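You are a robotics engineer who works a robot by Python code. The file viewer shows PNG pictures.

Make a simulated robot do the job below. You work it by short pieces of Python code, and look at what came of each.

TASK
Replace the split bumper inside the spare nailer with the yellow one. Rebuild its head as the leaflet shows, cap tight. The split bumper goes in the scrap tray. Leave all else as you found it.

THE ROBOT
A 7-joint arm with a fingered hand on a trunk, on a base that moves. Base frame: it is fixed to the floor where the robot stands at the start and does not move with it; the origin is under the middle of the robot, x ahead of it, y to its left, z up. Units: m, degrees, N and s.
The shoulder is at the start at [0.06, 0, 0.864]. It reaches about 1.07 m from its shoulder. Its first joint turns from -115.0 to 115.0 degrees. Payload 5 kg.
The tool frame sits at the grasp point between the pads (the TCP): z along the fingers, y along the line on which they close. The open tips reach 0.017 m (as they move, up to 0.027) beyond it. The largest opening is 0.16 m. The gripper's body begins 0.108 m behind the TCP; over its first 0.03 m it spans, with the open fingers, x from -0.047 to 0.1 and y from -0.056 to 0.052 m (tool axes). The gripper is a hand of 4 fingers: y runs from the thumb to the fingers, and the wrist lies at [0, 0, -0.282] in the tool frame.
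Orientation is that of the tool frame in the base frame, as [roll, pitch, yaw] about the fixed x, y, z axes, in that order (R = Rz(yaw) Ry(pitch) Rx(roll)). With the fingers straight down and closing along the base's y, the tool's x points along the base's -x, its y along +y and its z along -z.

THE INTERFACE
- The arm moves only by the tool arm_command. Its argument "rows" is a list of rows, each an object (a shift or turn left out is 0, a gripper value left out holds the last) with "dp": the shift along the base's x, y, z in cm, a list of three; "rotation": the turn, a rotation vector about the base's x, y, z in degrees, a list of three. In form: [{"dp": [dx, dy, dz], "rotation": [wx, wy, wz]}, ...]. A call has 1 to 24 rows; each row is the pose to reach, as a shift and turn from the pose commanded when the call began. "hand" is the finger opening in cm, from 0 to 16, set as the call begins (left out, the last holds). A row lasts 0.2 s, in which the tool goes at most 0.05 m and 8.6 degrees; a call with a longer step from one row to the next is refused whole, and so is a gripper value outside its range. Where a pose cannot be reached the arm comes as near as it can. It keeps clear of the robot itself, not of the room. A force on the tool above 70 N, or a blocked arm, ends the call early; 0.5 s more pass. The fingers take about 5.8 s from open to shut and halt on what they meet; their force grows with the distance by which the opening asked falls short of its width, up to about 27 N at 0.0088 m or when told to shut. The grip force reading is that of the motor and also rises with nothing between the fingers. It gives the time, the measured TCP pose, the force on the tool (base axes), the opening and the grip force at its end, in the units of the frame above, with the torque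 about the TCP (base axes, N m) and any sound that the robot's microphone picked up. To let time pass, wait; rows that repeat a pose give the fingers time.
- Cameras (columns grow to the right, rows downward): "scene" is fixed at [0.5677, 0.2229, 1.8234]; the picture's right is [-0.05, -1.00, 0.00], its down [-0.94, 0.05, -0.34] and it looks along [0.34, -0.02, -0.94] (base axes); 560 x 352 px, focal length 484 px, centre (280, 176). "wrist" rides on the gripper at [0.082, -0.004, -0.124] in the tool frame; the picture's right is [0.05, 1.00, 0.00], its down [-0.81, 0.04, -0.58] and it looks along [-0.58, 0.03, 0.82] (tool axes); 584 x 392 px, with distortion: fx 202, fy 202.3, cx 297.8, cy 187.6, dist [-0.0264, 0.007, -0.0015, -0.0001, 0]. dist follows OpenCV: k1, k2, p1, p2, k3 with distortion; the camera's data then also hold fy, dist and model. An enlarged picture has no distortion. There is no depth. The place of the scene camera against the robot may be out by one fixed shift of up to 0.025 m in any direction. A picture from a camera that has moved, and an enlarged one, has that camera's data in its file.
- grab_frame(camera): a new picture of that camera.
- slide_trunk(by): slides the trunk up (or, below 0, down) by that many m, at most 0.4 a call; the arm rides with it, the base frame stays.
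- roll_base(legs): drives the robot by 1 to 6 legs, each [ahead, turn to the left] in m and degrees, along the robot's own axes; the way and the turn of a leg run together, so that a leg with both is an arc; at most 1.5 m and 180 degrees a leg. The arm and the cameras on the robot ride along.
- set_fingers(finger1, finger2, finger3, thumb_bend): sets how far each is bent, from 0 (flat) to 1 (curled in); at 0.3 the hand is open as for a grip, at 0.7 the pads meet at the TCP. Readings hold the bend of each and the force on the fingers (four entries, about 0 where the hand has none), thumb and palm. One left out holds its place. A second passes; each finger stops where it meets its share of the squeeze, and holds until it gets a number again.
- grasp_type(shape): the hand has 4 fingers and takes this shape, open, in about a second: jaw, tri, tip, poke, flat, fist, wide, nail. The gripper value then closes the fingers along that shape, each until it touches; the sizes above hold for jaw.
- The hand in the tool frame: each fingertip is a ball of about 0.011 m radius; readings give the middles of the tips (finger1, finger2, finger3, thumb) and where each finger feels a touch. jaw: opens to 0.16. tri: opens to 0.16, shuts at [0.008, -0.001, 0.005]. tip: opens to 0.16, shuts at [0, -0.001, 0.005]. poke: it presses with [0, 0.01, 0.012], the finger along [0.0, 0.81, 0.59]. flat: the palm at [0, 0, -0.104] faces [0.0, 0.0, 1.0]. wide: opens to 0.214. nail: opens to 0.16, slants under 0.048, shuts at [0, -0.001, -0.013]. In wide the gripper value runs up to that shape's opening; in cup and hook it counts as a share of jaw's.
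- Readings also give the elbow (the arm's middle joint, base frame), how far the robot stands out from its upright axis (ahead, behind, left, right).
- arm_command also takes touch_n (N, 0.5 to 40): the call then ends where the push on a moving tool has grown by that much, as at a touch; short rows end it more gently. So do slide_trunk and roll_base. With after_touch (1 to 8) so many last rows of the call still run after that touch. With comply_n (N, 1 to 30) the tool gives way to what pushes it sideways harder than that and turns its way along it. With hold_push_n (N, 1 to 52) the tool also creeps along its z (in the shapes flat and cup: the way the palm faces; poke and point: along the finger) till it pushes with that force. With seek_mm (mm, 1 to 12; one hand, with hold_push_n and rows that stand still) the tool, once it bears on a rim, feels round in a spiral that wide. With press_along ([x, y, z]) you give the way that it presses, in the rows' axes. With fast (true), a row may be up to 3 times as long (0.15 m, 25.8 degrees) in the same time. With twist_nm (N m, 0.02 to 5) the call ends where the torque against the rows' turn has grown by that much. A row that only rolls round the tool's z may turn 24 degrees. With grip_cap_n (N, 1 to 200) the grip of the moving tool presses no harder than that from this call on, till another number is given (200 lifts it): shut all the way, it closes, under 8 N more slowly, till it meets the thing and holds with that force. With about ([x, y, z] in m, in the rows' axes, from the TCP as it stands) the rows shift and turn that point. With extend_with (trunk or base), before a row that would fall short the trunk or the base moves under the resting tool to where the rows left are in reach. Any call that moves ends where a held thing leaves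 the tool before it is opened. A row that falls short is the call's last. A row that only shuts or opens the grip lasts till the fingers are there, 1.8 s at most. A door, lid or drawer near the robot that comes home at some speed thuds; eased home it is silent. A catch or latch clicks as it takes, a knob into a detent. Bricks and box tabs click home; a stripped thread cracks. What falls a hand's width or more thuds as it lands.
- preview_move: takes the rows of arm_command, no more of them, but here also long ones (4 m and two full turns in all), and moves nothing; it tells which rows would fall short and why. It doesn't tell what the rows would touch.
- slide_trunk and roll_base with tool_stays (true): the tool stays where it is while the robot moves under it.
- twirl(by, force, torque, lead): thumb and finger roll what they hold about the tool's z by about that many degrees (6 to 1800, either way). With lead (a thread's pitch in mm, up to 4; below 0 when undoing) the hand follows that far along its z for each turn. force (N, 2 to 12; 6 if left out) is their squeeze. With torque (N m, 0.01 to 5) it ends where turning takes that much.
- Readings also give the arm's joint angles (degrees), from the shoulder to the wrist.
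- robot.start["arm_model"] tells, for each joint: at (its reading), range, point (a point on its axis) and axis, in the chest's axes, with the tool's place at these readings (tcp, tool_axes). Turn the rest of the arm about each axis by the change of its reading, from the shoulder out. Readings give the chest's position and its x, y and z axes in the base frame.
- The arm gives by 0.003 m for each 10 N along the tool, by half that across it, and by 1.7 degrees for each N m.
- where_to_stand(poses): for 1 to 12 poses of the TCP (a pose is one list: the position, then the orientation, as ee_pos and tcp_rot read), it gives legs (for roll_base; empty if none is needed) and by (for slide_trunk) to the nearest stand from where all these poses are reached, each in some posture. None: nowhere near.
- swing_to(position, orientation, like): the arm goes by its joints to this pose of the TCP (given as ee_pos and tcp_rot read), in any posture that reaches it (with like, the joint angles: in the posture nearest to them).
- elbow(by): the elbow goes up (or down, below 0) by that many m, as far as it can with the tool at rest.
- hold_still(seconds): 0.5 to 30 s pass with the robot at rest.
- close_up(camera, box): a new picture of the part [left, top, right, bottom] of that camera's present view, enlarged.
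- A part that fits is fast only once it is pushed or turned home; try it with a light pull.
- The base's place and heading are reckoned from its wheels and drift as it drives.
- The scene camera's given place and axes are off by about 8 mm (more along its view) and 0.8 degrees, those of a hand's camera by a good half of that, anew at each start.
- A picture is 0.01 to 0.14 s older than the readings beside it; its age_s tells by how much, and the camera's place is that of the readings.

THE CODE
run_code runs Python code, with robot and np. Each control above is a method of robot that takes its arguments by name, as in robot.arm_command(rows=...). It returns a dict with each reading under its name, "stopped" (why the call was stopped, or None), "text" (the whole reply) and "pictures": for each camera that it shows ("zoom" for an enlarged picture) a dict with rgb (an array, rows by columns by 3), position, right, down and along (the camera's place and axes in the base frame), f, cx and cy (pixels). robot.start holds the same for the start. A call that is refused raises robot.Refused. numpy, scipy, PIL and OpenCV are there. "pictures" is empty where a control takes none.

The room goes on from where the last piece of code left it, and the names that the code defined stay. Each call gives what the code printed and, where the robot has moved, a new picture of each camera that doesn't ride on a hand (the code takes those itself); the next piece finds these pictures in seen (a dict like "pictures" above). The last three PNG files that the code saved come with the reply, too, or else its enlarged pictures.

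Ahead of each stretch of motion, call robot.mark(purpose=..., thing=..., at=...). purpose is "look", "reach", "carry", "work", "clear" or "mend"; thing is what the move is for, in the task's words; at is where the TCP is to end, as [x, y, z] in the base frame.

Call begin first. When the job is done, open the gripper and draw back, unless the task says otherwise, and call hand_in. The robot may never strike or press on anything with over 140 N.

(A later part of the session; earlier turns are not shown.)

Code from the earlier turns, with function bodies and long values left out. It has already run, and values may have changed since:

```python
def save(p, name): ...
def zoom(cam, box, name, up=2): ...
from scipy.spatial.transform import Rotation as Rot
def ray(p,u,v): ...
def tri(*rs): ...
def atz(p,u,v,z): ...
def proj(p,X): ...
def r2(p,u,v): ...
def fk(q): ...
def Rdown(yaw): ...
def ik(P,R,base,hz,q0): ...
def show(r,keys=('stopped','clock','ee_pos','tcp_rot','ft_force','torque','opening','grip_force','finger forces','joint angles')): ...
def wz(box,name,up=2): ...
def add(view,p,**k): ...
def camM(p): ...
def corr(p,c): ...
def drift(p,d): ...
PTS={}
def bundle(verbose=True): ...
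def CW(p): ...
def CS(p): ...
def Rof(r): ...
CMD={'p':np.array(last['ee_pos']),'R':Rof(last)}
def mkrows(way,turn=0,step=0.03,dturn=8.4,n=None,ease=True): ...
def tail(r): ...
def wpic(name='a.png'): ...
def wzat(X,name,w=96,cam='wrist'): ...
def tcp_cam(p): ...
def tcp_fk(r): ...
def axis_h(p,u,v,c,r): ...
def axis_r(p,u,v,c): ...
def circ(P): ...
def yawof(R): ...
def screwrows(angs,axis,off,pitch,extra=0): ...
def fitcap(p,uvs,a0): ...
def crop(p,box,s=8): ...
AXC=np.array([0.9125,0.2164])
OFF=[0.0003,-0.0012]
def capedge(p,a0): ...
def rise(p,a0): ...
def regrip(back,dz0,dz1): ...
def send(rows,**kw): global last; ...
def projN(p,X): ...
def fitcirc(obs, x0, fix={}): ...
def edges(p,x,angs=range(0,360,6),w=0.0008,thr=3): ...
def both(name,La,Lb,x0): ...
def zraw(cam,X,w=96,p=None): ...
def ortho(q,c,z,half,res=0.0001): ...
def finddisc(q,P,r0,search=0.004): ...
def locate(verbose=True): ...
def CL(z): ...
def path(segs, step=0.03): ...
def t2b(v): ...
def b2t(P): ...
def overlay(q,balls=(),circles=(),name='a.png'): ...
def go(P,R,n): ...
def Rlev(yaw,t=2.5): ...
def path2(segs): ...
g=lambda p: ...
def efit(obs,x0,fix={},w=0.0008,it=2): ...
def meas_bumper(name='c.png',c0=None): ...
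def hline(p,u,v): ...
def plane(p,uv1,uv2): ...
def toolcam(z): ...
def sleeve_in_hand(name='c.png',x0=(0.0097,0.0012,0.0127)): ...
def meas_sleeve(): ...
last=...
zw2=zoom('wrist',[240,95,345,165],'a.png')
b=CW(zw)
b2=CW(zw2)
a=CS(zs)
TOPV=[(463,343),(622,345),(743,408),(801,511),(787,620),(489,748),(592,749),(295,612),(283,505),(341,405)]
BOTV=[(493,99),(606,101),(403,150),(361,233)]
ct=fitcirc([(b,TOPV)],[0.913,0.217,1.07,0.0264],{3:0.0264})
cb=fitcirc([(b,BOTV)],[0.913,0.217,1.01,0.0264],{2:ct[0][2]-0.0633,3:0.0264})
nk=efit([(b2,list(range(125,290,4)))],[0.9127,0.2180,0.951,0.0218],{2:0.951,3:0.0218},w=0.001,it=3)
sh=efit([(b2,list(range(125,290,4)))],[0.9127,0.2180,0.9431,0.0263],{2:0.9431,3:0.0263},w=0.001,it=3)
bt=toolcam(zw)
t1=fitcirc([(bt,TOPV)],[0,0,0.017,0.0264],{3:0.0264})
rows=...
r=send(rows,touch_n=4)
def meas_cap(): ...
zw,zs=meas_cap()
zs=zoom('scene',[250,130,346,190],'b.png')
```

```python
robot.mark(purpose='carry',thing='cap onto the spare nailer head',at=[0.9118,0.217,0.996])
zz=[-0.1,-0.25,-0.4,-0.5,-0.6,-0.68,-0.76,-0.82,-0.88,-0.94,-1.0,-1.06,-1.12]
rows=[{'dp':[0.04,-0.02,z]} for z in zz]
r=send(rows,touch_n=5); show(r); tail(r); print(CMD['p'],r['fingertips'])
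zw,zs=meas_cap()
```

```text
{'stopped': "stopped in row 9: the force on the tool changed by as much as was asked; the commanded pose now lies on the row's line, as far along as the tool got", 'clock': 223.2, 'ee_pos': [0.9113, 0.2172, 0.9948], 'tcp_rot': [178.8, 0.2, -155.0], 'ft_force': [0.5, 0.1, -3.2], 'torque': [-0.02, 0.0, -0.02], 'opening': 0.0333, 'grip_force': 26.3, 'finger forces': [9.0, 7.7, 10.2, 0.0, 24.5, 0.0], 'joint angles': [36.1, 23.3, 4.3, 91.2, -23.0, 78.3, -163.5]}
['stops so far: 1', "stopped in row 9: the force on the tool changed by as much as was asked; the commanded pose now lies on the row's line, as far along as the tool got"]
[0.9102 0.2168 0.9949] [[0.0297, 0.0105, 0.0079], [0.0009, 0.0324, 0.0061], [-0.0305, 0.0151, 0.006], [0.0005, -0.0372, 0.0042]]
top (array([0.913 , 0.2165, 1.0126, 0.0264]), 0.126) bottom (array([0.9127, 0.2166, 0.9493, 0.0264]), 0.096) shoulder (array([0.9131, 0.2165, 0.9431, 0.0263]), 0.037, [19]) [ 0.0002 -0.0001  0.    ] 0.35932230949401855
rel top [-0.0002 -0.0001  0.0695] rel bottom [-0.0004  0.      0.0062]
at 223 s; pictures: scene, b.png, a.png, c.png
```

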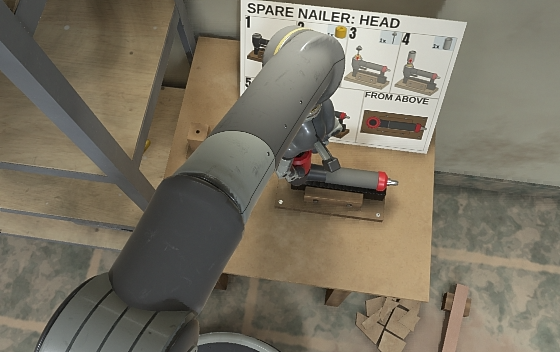

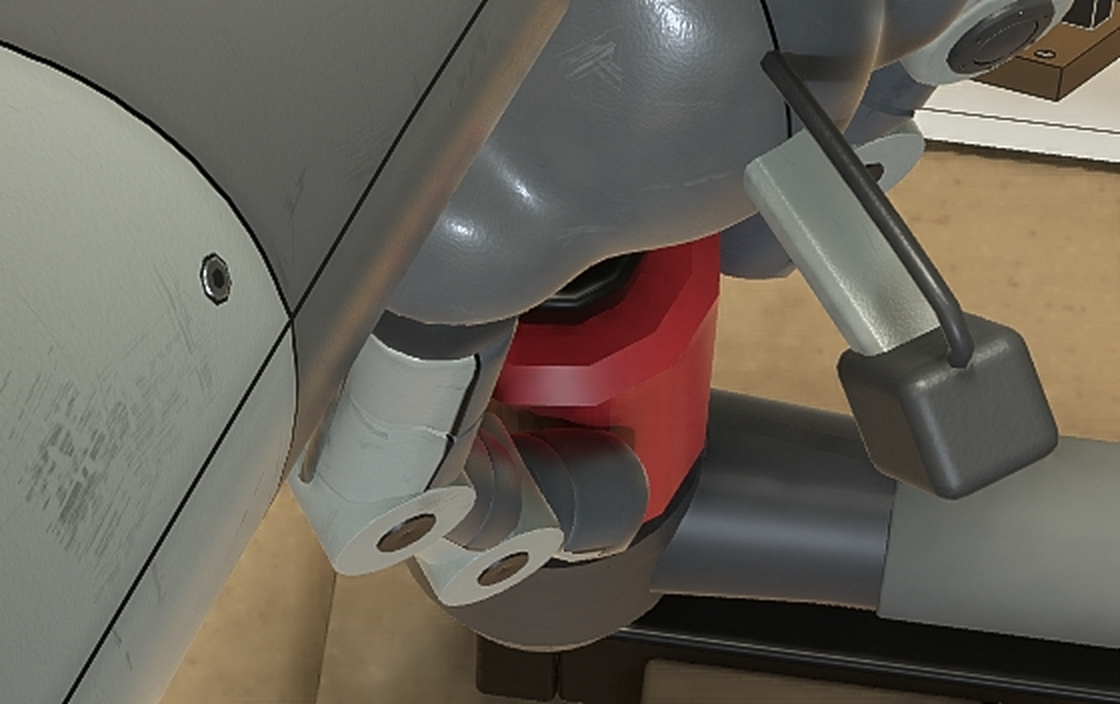

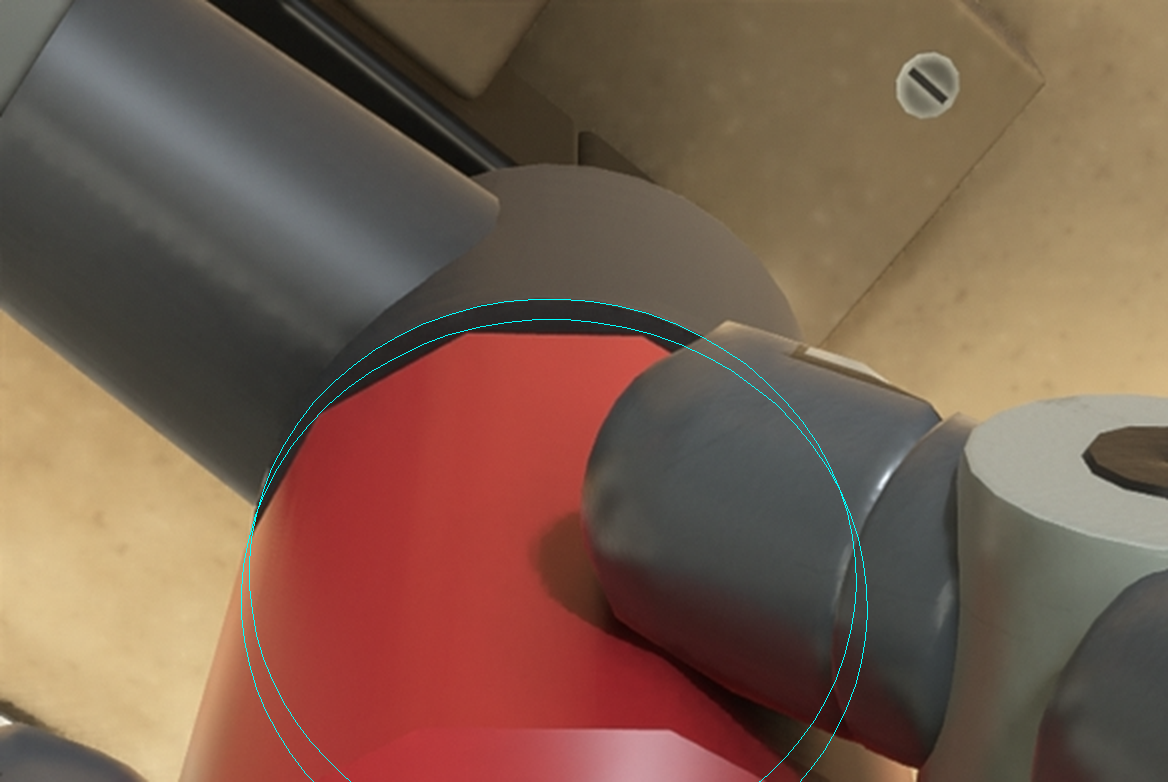

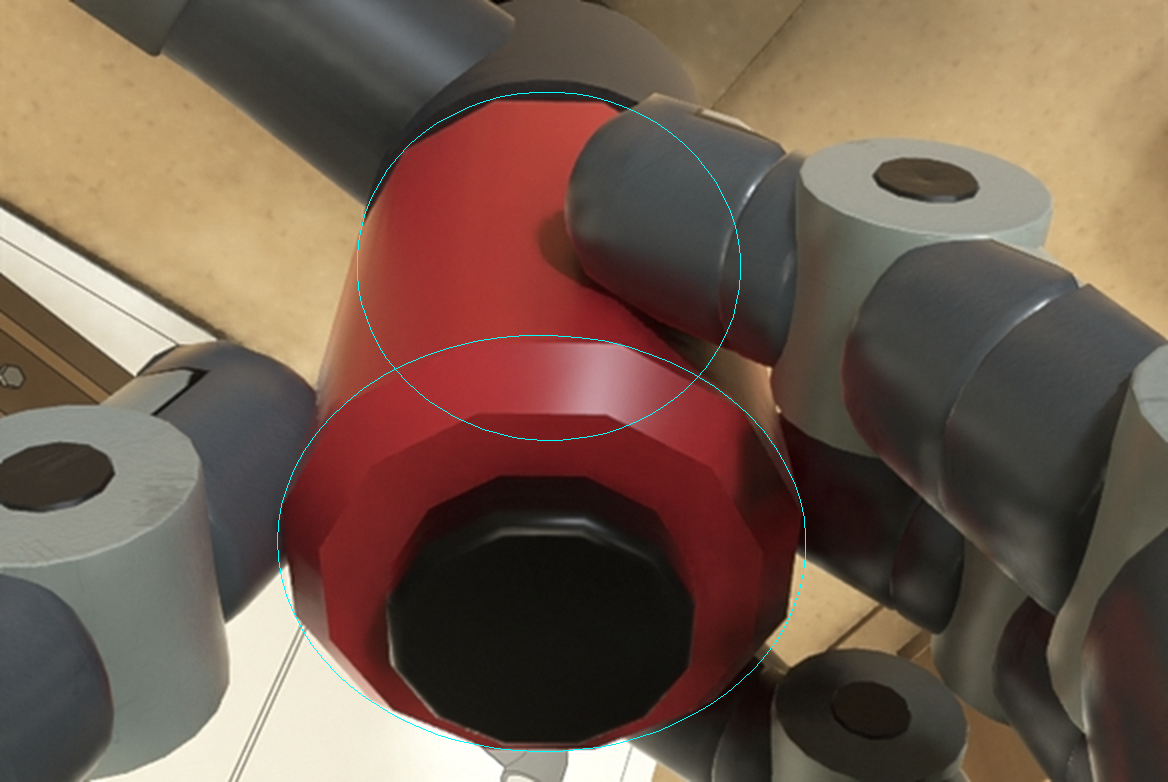

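```python
print(TOPV,BOTV)
zw=zoom('wrist',[215,115,375,230],'c.png'); zw2=zoom('wrist',[240,100,345,170],'a.png')
```

```text
[(463, 343), (622, 345), (743, 408), (801, 511), (787, 620), (489, 748), (592, 749), (295, 612), (283, 505), (341, 405)] [(493, 99), (606, 101), (403, 150), (361, 233)]
at 223 s; pictures: c.png, a.png
```

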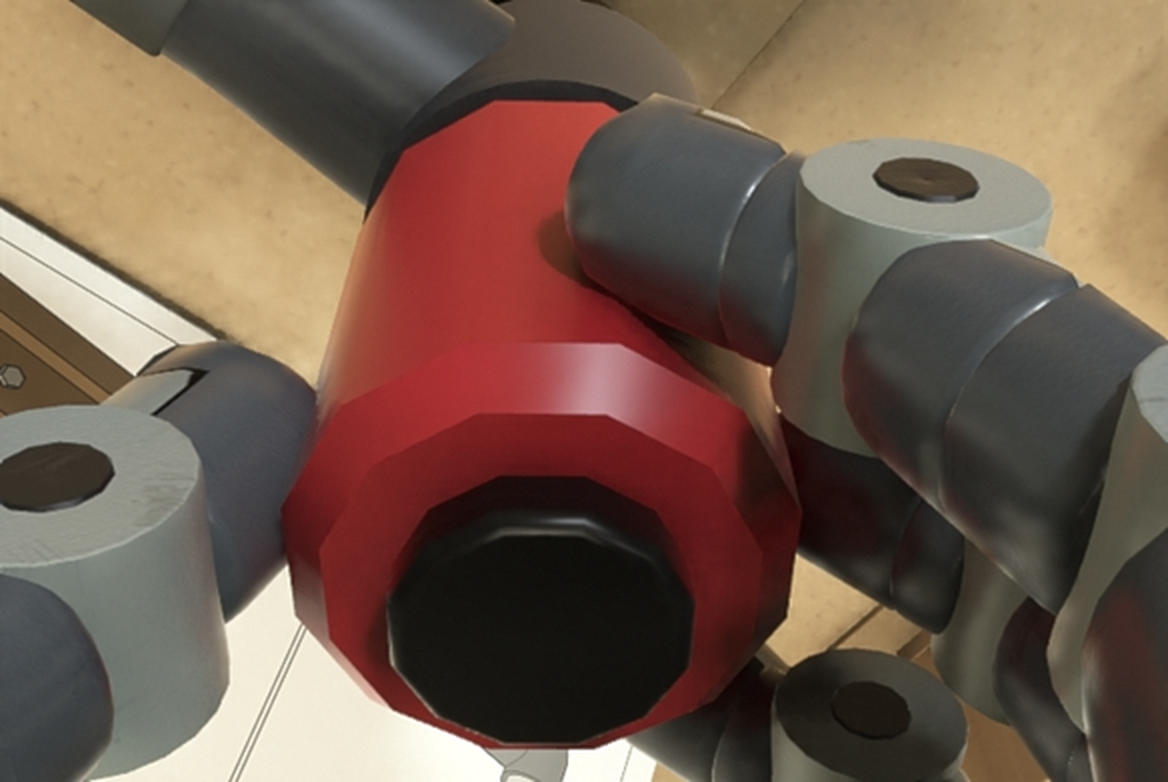

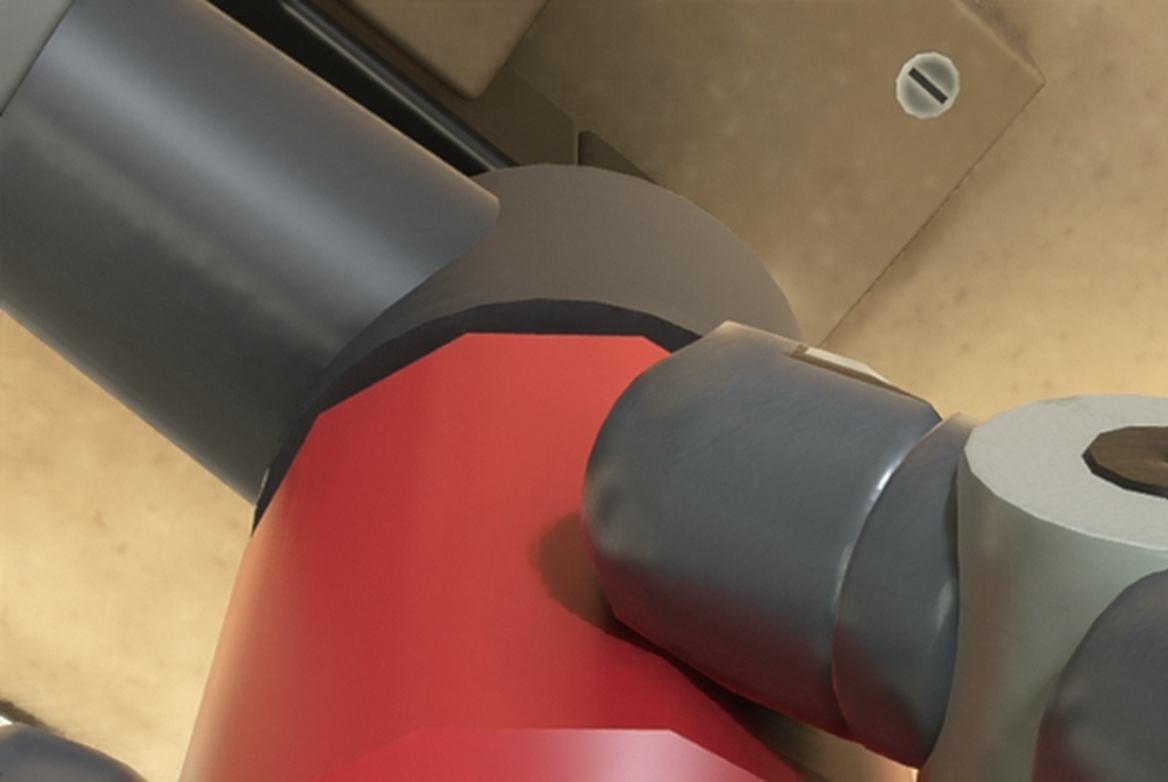

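```python
off=np.array([-0.001,-0.0012]); ax=CMD['p'][:2]+(Rdown(yawof(CMD['R']))@np.r_[off,0])[:2]+[0.0002,0]; print(ax)
robot.mark(purpose='work',thing='cap of the spare nailer',at=[0.912,0.216,0.993])
angs=[-5,-13,-25,-40]+list(np.linspace(-58,-318,14))+[-330]
rows=screwrows(angs,ax,off,0.002)
for x in rows: x['dp'][2]-=0.03
try:
    r=send(rows,twist_nm=0.6)
except robot.Refused as e:
    print('refused',e)
    angs=[-4]+list(np.linspace(-12,-196,23))
    rows=screwrows(angs,ax,off,0.002)
    for x in rows: x['dp'][2]-=0.03
    r=send(rows,twist_nm=0.6)
show(r); tail(r); print(CMD['p'],r['fingertips'],r['elbow'])
zw=zoom('wrist',[215,115,375,230],'c.png'); zw2=zoom('wrist',[240,100,345,170],'a.png'); zs=zoom('scene',[250,130,346,190],'b.png')
```

```text
[0.9118 0.2161]
{'stopped': None, 'clock': 227.3, 'ee_pos': [0.9109, 0.2168, 0.9929], 'tcp_rot': [179.1, 0.0, -125.5], 'ft_force': [0.1, -3.7, -0.5], 'torque': [-0.05, 0.03, 0.04], 'opening': 0.0329, 'grip_force': 26.9, 'finger forces': [10.0, 8.2, 8.9, 0.1, 26.6, 0.0], 'joint angles': [-11.8, 39.1, -65.4, 91.1, 10.2, 89.1, 135.5]}
['stops so far: 1']
[0.9102 0.216  0.9928] [[0.0297, 0.0105, 0.0079], [0.0009, 0.0324, 0.0061], [-0.0305, 0.0151, 0.006], [0.0002, -0.0373, 0.0039]] [0.6679, 0.5152, 1.3527]
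at 227 s; pictures: scene, c.png, a.png, b.png
```

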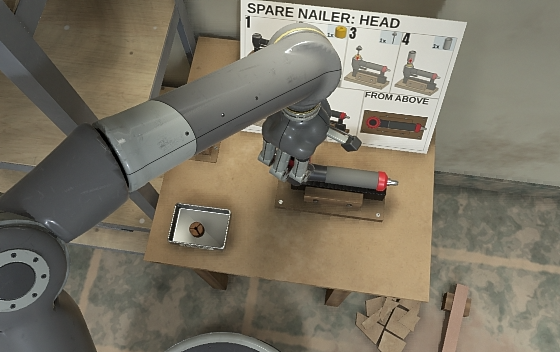

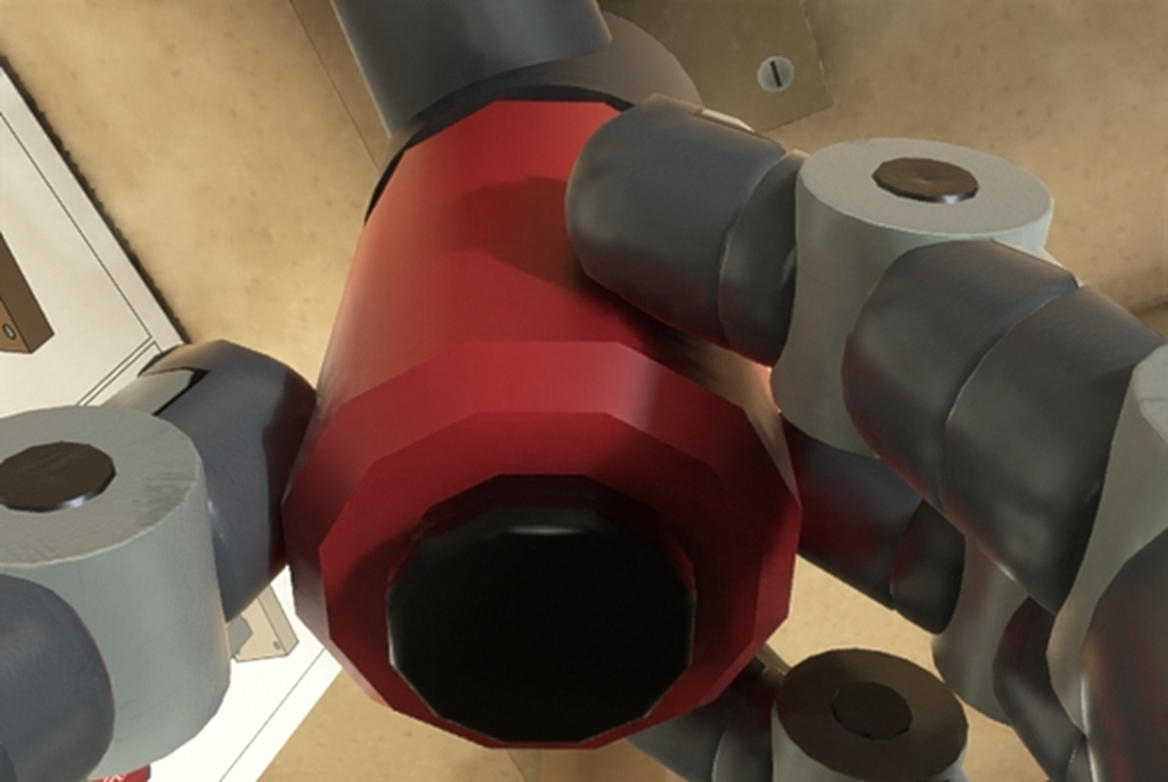

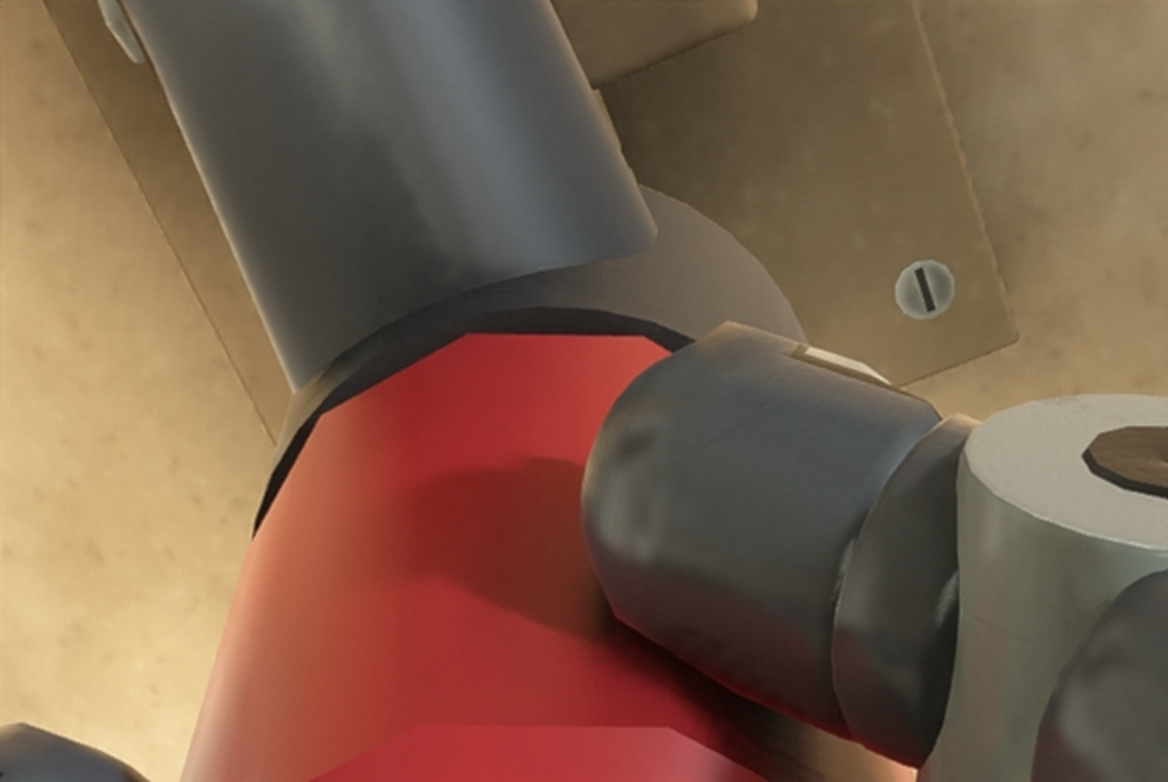

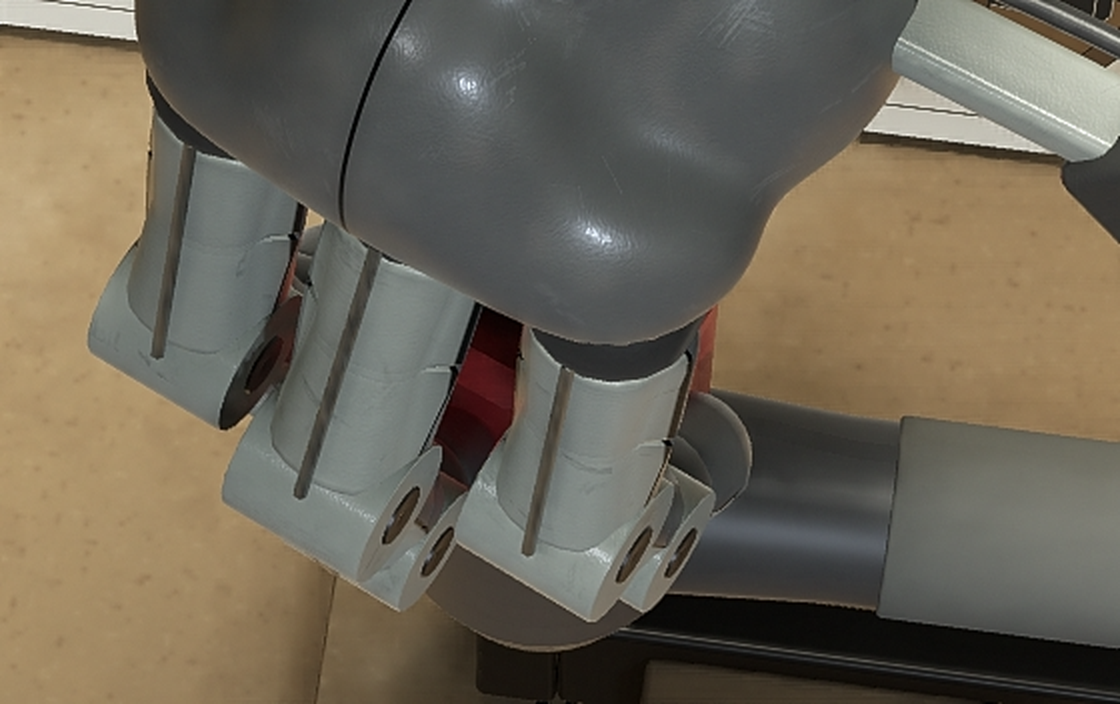

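```python
robot.mark(purpose='work',thing='cap of the spare nailer',at=[0.912,0.217,0.992])
AXC=np.array([0.9121,0.2163])
def regrip2(back,dz=0):
    r=send([{'dp':[0,0,0]}]*4,hand=7.2)
    if r['opening']<0.066: r=send([{'dp':[0,0,0]}])
    print('open',r['opening'],r['finger forces'])
    y0=yawof(CMD['R'])
    n=int(np.ceil((abs(back)-20)/23)); angs=list(np.sign(back)*np.linspace(8,abs(back)-12,n+1))+[back]
    rows=screwrows(angs,AXC,OFF,0,dz)
    lev=Rdown(y0)@CMD['R'].T
    if np.linalg.norm(Rot.from_matrix(lev).as_rotvec(degrees=True))>0.05:
        for x,a in zip(rows,angs):
            x['rotation']=[float(v) for v in Rot.from_matrix(Rdown(y0+a)@CMD['R'].T).as_rotvec(degrees=True)]
    pv=robot.preview_move(rows=rows); print(pv['text'][:300])
    r=send(rows); show(r); assert not r['stopped']
    r=send([{'dp':[0,0,0]}]*2,hand=0); show(r); print(r['fingertips'],r.get('mean force'))
    ft=np.array(r['fingertips']); off=np.array([0.0,(ft[1,1]+ft[3,1])/2+0.0008]); ax=CMD['p'][:2]+(CMD['R']@np.r_[off,0])[:2]; print(off,ax)
    return off,ax
off,ax=regrip2(330)
zw=zoom('wrist',[215,115,375,230],'c.png'); zw2=zoom('wrist',[240,100,345,170],'a.png'); zs=zoom('scene',[250,130,346,190],'b.png')
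```

```text
open 0.0727 [0.1, 0.0, 0.1, 0.0, 0.1, 0.1]
would fall short: row 9, 10, 11, 12 (row 9: joint 6, 7 at its end (1 is at the shoulder); short by 0.001 m and 67.0 degrees; another posture of the arm reaches the last pose; with extend_with the robot looks for a place from which the rows are in reach)
fingertips at the last pose, as now bent (base
{'stopped': None, 'clock': 232.6, 'ee_pos': [0.9141, 0.219, 0.992], 'tcp_rot': [180.0, 0.0, -155.0], 'ft_force': [0.6, 0.2, -0.1], 'torque': [0.0, 0.0, -0.02], 'opening': 0.0724, 'grip_force': 0.1, 'finger forces': [0.1, 0.0, 0.0, 0.0, 0.0, 0.0], 'joint angles': [36.8, 23.1, 6.0, 91.9, -24.2, 76.9, -161.6]}
{'stopped': None, 'clock': 236.3, 'ee_pos': [0.9138, 0.2194, 0.9917], 'tcp_rot': [179.9, 0.1, -155.3], 'ft_force': [-2.0, 0.9, 0.3], 'torque': [0.02, 0.02, 0.02], 'opening': 0.0341, 'grip_force': 24.2, 'finger forces': [8.8, 6.1, 6.6, 0.0, 19.2, 0.0], 'joint angles': [36.8, 23.1, 5.9, 91.9, -24.2, 77.0, -161.3]}
[[0.0298, 0.0138, 0.0073], [0.0008, 0.0319, 0.0058], [-0.0288, 0.0124, 0.0061], [0.0007, -0.0364, 0.0041]] [-0.64, 0.4, 0.17]
[ 0.     -0.0015] [0.9125 0.2162]
at 236 s; pictures: scene, c.png, a.png, b.png
```

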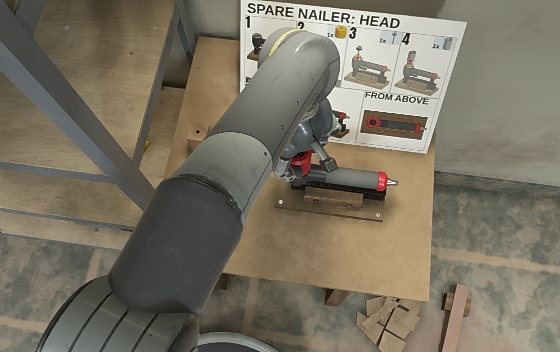

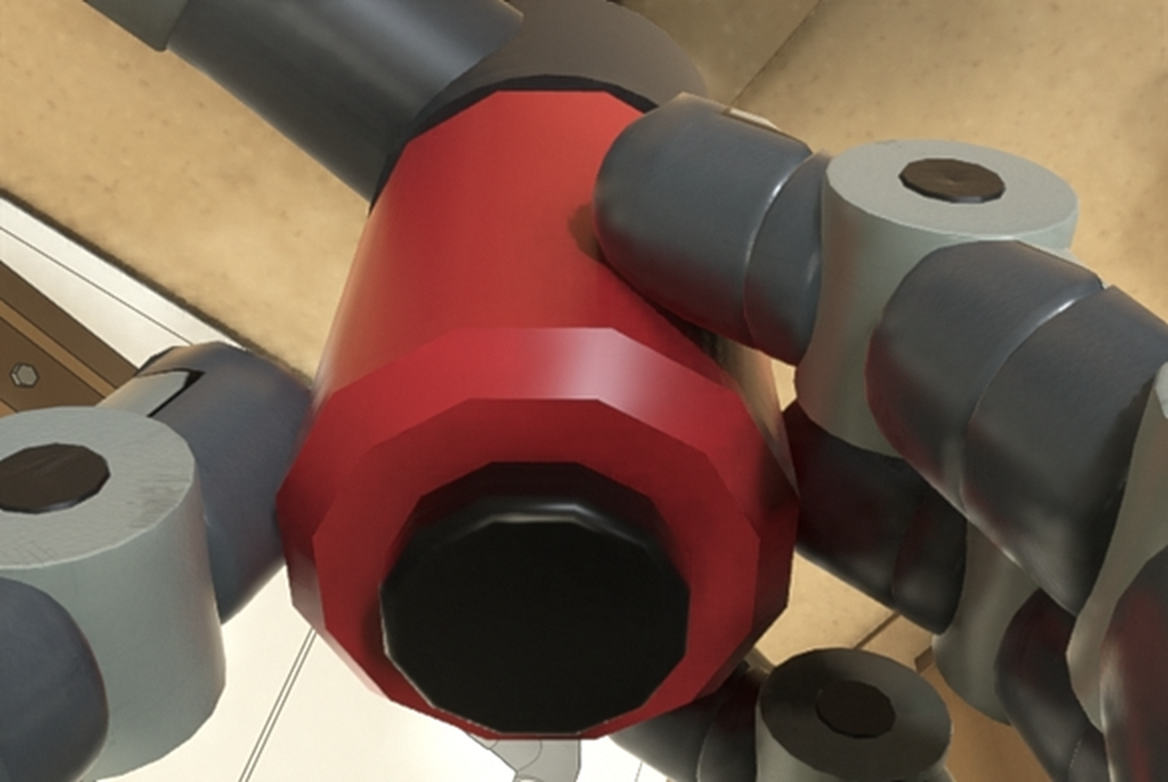

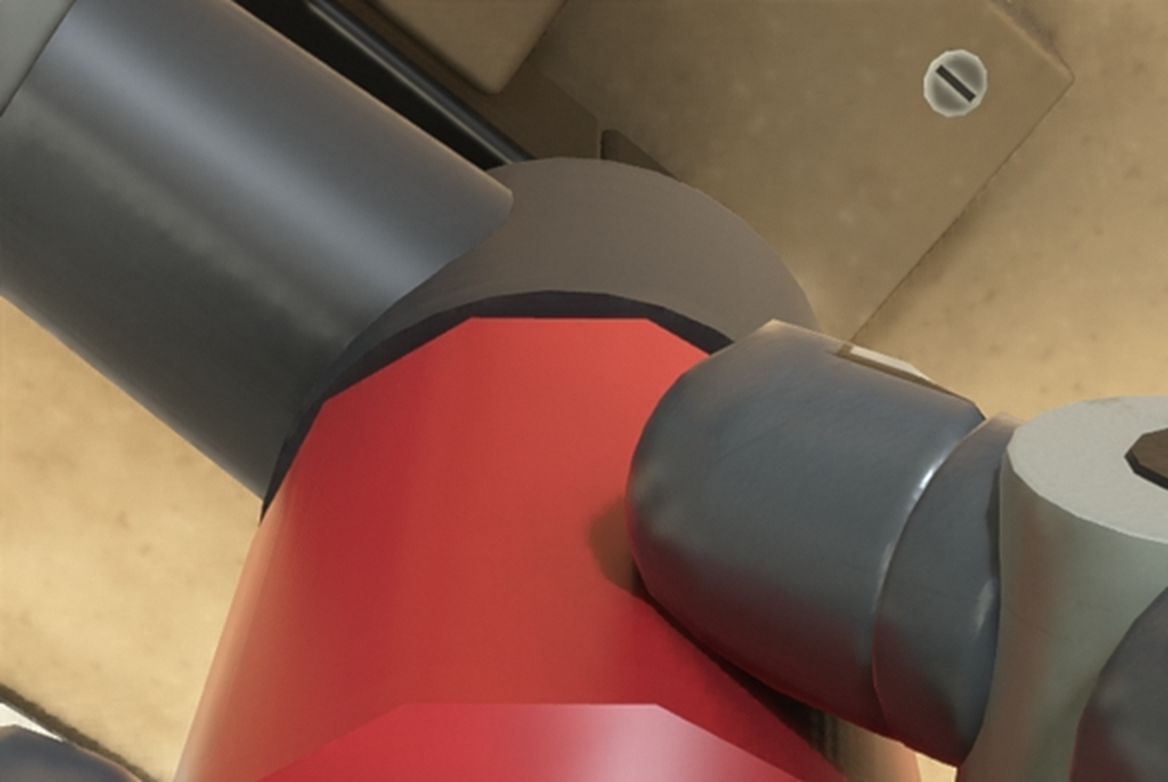

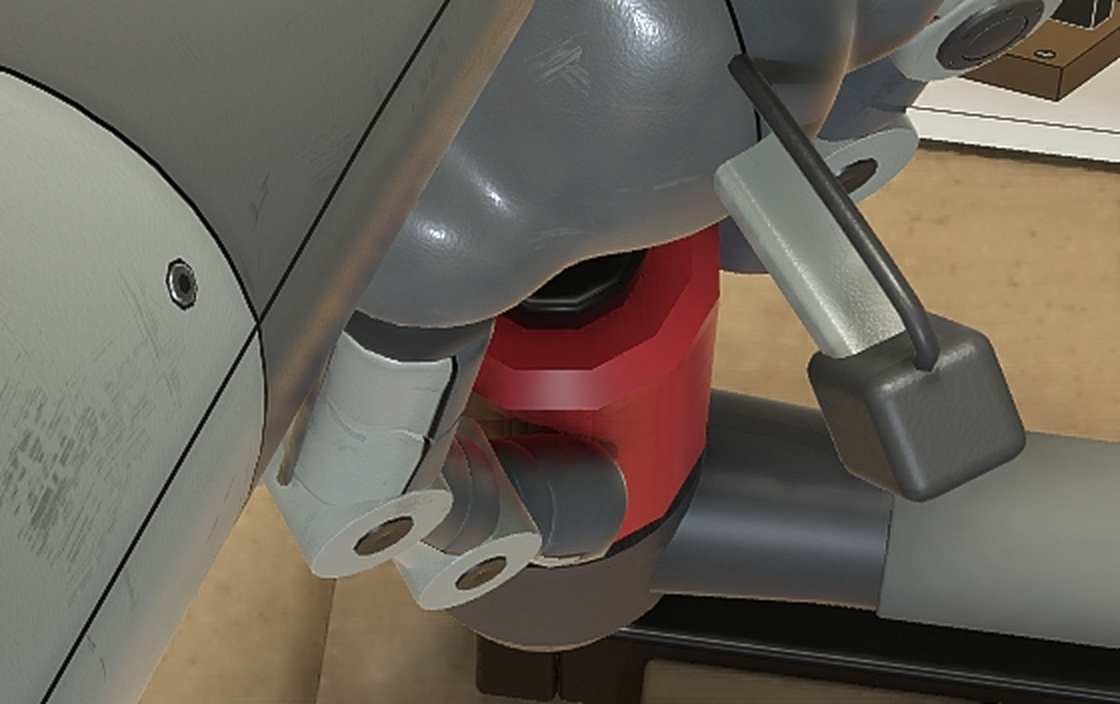

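```python
off=np.array([0.0005,-0.0015]); ax=np.array([0.9120,0.2159])
robot.mark(purpose='work',thing='cap of the spare nailer',at=[0.912,0.217,0.990])
angs=[-10]+list(np.linspace(-30,-318,14))+[-330]
rows=screwrows(angs,ax,off,0.002)
r=send(rows,twist_nm=1.0)
show(r); tail(r); print(CMD['p'],r['fingertips'],r['elbow'])
zw=zoom('wrist',[215,115,375,230],'c.png'); zw2=zoom('wrist',[240,100,345,170],'a.png')
```

```text
{'stopped': None, 'clock': 240.0, 'ee_pos': [0.9122, 0.2183, 0.991], 'tcp_rot': [179.6, 0.1, -125.0], 'ft_force': [0.9, -0.7, 0.3], 'torque': [0.05, 0.01, -0.03], 'opening': 0.0331, 'grip_force': 18.7, 'finger forces': [9.2, 8.5, 8.6, 0.1, 25.3, 0.0], 'joint angles': [-11.9, 38.1, -64.3, 92.0, 10.2, 86.9, 136.4]}
['stops so far: 1']
[0.9111 0.2172 0.991 ] [[0.0305, 0.012, 0.0065], [0.0008, 0.0319, 0.0058], [-0.0288, 0.0124, 0.0061], [0.0007, -0.0364, 0.0041]] [0.6637, 0.5118, 1.3579]
at 240 s; pictures: scene, c.png, a.png
```

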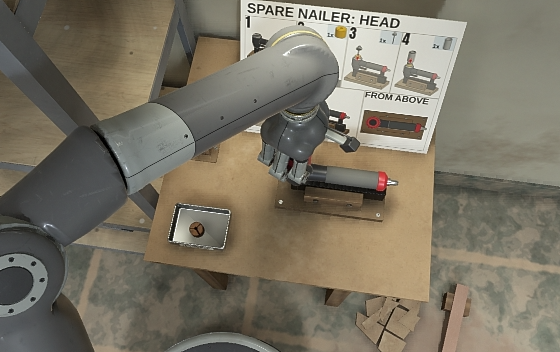

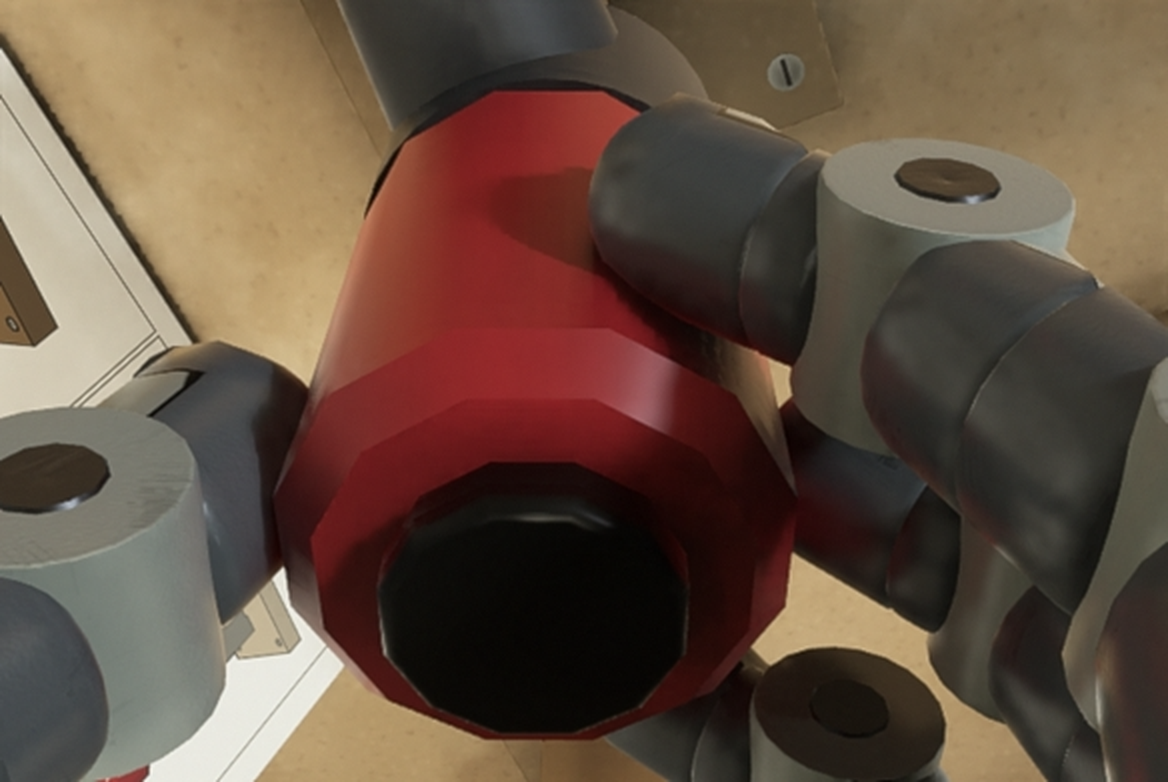

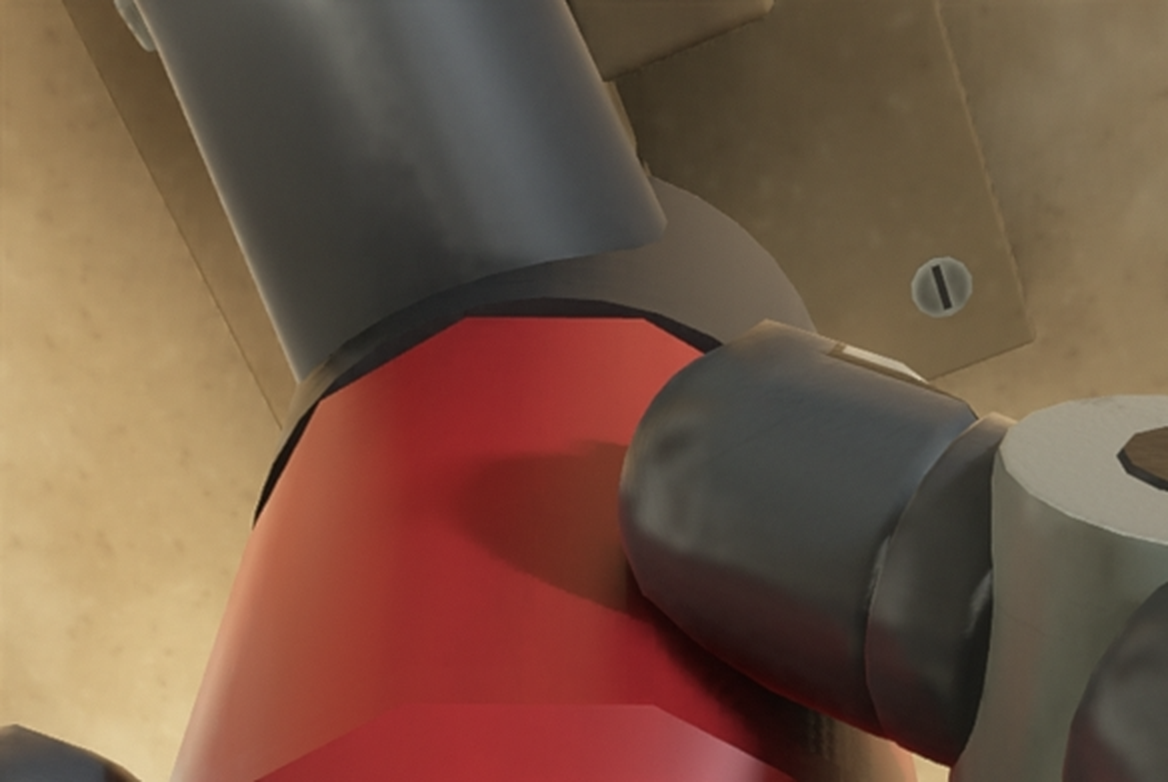

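```python
robot.mark(purpose='work',thing='cap of the spare nailer',at=[0.912,0.217,0.990])
def regrip3(back,dz=0):
    r=send([{'dp':[0,0,0]}]*4,hand=7.2)
    if r['opening']<0.066: r=send([{'dp':[0,0,0]}])
    n=int(np.ceil((abs(back)-24)/23)); angs=list(np.sign(back)*np.linspace(12,abs(back)-12,n+1))+[back]
    r=send(screwrows(angs,AXC,OFF,0,dz)); show(r); assert not r['stopped']
    r=send([{'dp':[0,0,0]}]*2,hand=0); show(r); print(r['fingertips'],r.get('mean force'))
    return r
AXC=np.array([0.9118,0.2159]); OFF=[0.0003,-0.0014]
r=regrip3(300,0.001)
assert r['finger forces'][4]>12 and 0.028<r['opening']<0.04
angs=[-10]+list(np.linspace(-30,-258,11))+[-270]
r=send(screwrows(angs,np.array([0.9120,0.2160]),np.array(OFF),0.002,-0.0005),twist_nm=1.0)
show(r); tail(r); print(CMD['p'],r['fingertips'],r['elbow'])
zw=zoom('wrist',[215,115,375,230],'c.png'); zw2=zoom('wrist',[240,100,345,170],'a.png')
```

```text
{'stopped': None, 'clock': 245.1, 'ee_pos': [0.912, 0.2182, 0.9927], 'tcp_rot': [179.8, 0.0, 175.5], 'ft_force': [0.3, -0.1, -0.1], 'torque': [-0.02, -0.03, -0.02], 'opening': 0.0724, 'grip_force': 0.1, 'finger forces': [0.1, 0.1, 0.0, 0.1, 0.1, 0.1], 'joint angles': [33.5, 23.2, 1.7, 91.8, -22.2, 76.8, -133.5]}
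{'stopped': None, 'clock': 248.6, 'ee_pos': [0.9128, 0.2177, 0.9908], 'tcp_rot': [179.7, -0.1, 175.1], 'ft_force': [-1.8, 0.1, -0.4], 'torque': [0.05, -0.01, -0.01], 'opening': 0.0345, 'grip_force': 18.4, 'finger forces': [8.3, 6.3, 5.0, 0.0, 19.2, 0.0], 'joint angles': [33.5, 23.2, 1.6, 91.8, -22.1, 76.8, -133.2]}
[[0.03, 0.0121, 0.0069], [0.0001, 0.0336, 0.006], [-0.03, 0.0154, 0.0055], [0.0, -0.0365, 0.0036]] [-0.24, -0.02, 0.11]
{'stopped': None, 'clock': 251.6, 'ee_pos': [0.9126, 0.2167, 0.9902], 'tcp_rot': [179.9, -0.1, -95.5], 'ft_force': [3.3, -1.9, 0.7], 'torque': [-0.01, 0.09, 0.02], 'opening': 0.0337, 'grip_force': 26.7, 'finger forces': [10.1, 8.2, 6.9, 0.0, 26.7, 0.0], 'joint angles': [-7.8, 33.8, -56.2, 92.1, 5.3, 83.2, 112.7]}
['stops so far: 1']
[0.9106 0.2164 0.99  ] [[0.03, 0.0121, 0.0069], [-0.0008, 0.0316, 0.0059], [-0.03, 0.0154, 0.0055], [0.0, -0.0365, 0.0036]] [0.6467, 0.4949, 1.3732]
at 252 s; pictures: scene, c.png, a.png
```

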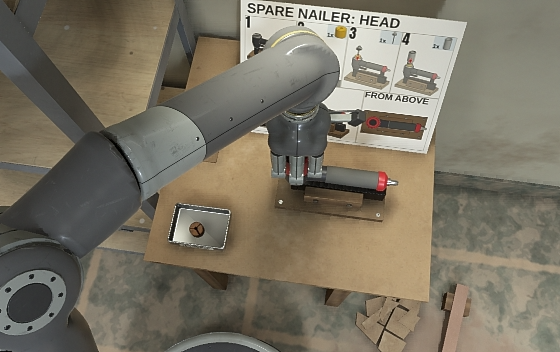

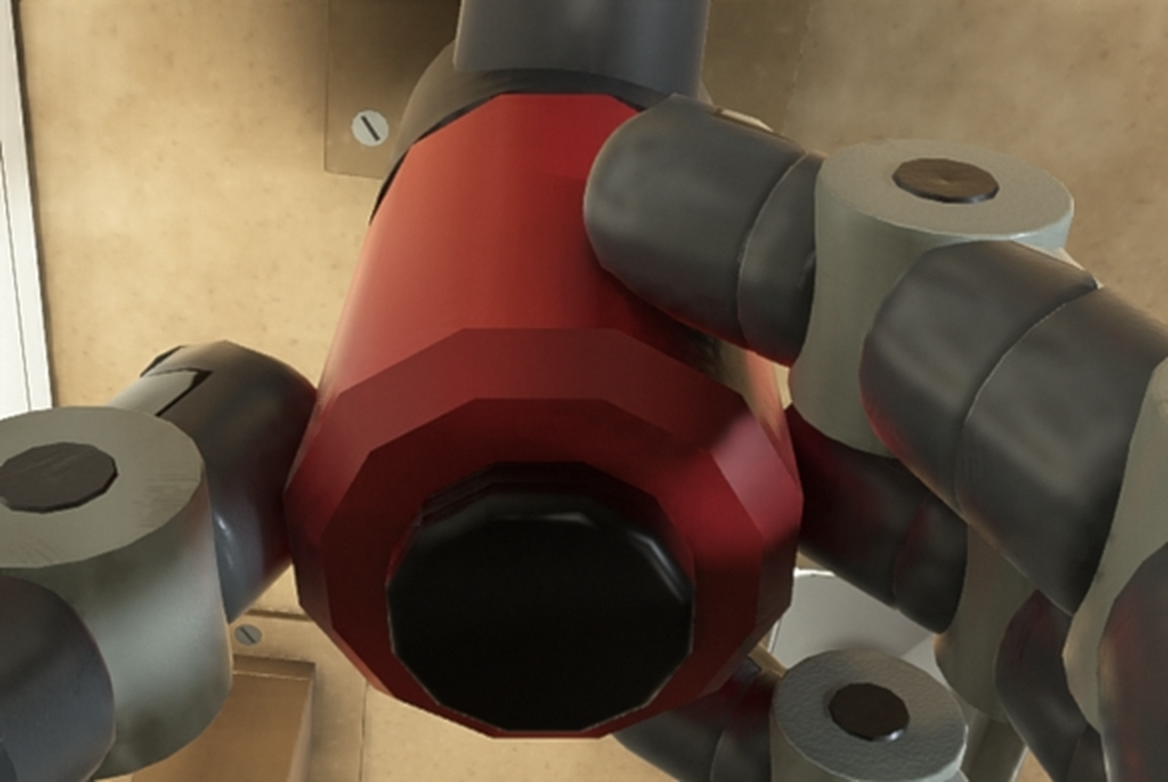

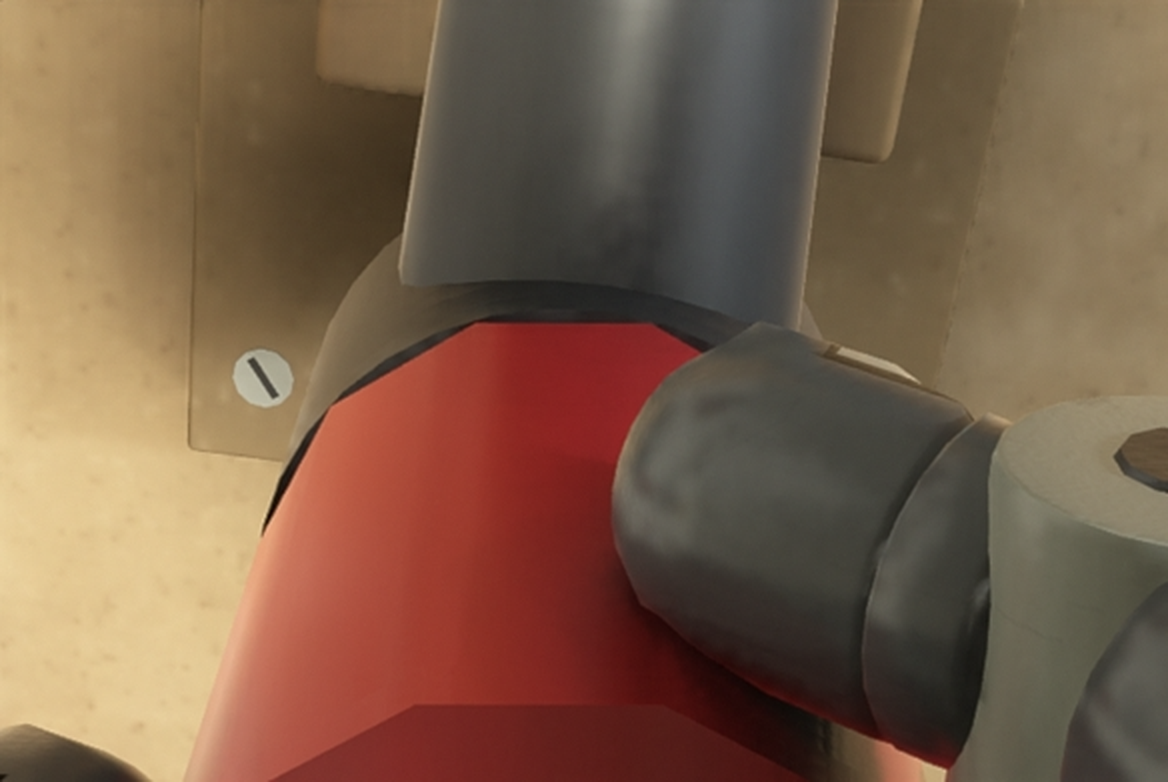

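```python
robot.mark(purpose='work',thing='cap of the spare nailer',at=[0.912,0.216,0.989])
r=regrip3(240,0.0005)
assert r['finger forces'][4]>12 and 0.028<r['opening']<0.04
zs0=zoom('scene',[250,130,346,190],'b.png')
angs=[-10,-30,-52,-74,-91,-103,-111]+list(-111-5.0*np.arange(1,18))
r=send(screwrows(angs,np.array([0.9121,0.2160]),np.array(OFF),0.002,-0.0003),twist_nm=1.0)
show(r); tail(r); print(CMD['p'],yawof(CMD['R']),r['fingertips'],r['elbow'])
zw=zoom('wrist',[215,115,375,230],'c.png'); zw2=zoom('wrist',[240,100,345,170],'a.png'); zs=zoom('scene',[250,130,346,190],'b.png')
```

```text
{'stopped': None, 'clock': 256.2, 'ee_pos': [0.9136, 0.2175, 0.99], 'tcp_rot': [180.0, -0.1, 145.2], 'ft_force': [0.7, 0.1, -0.1], 'torque': [-0.02, -0.01, 0.02], 'opening': 0.0732, 'grip_force': 0.0, 'finger forces': [0.0, 0.0, 0.0, 0.0, 0.0, 0.0], 'joint angles': [29.3, 23.3, -3.6, 91.9, -20.0, 76.5, -104.7]}
{'stopped': None, 'clock': 259.6, 'ee_pos': [0.9143, 0.2189, 0.9912], 'tcp_rot': [179.8, 0.0, 144.8], 'ft_force': [-1.0, 0.7, -0.1], 'torque': [0.08, 0.0, -0.02], 'opening': 0.0331, 'grip_force': 18.8, 'finger forces': [8.2, 6.8, 6.5, 0.1, 20.2, 0.0], 'joint angles': [29.3, 23.3, -3.7, 91.9, -19.8, 76.5, -104.4]}
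[[0.0298, 0.0114, 0.0068], [0.0005, 0.0322, 0.0062], [-0.0296, 0.0132, 0.0059], [0.0003, -0.038, 0.0041]] [0.04, 0.32, 0.07]
{'stopped': 'stopped in row 19: the torque grew by the amount asked; the commanded pose is now the measured one', 'clock': 263.7, 'ee_pos': [0.9154, 0.2161, 0.9877], 'tcp_rot': [179.6, -0.2, -13.2], 'ft_force': [1.5, -1.2, 0.1], 'torque': [-0.03, 0.1, 0.23], 'opening': 0.033, 'grip_force': 26.6, 'finger forces': [16.7, 9.2, 13.6, 0.0, 26.4, 0.0], 'joint angles': [4.9, 27.2, -36.4, 92.0, -5.1, 78.2, 41.2]}
['stops so far: 1', 'stopped in row 19: the torque grew by the amount asked; the commanded pose is now the measured one']
[0.9152 0.2159 0.9885] -13.199999999999996 [[0.0302, 0.0102, 0.006], [0.0005, 0.0322, 0.0062], [-0.0305, 0.0149, 0.0062], [0.0003, -0.038, 0.0041]] [0.6175, 0.4469, 1.3955]
at 264 s; pictures: scene, c.png, a.png, b.png
```

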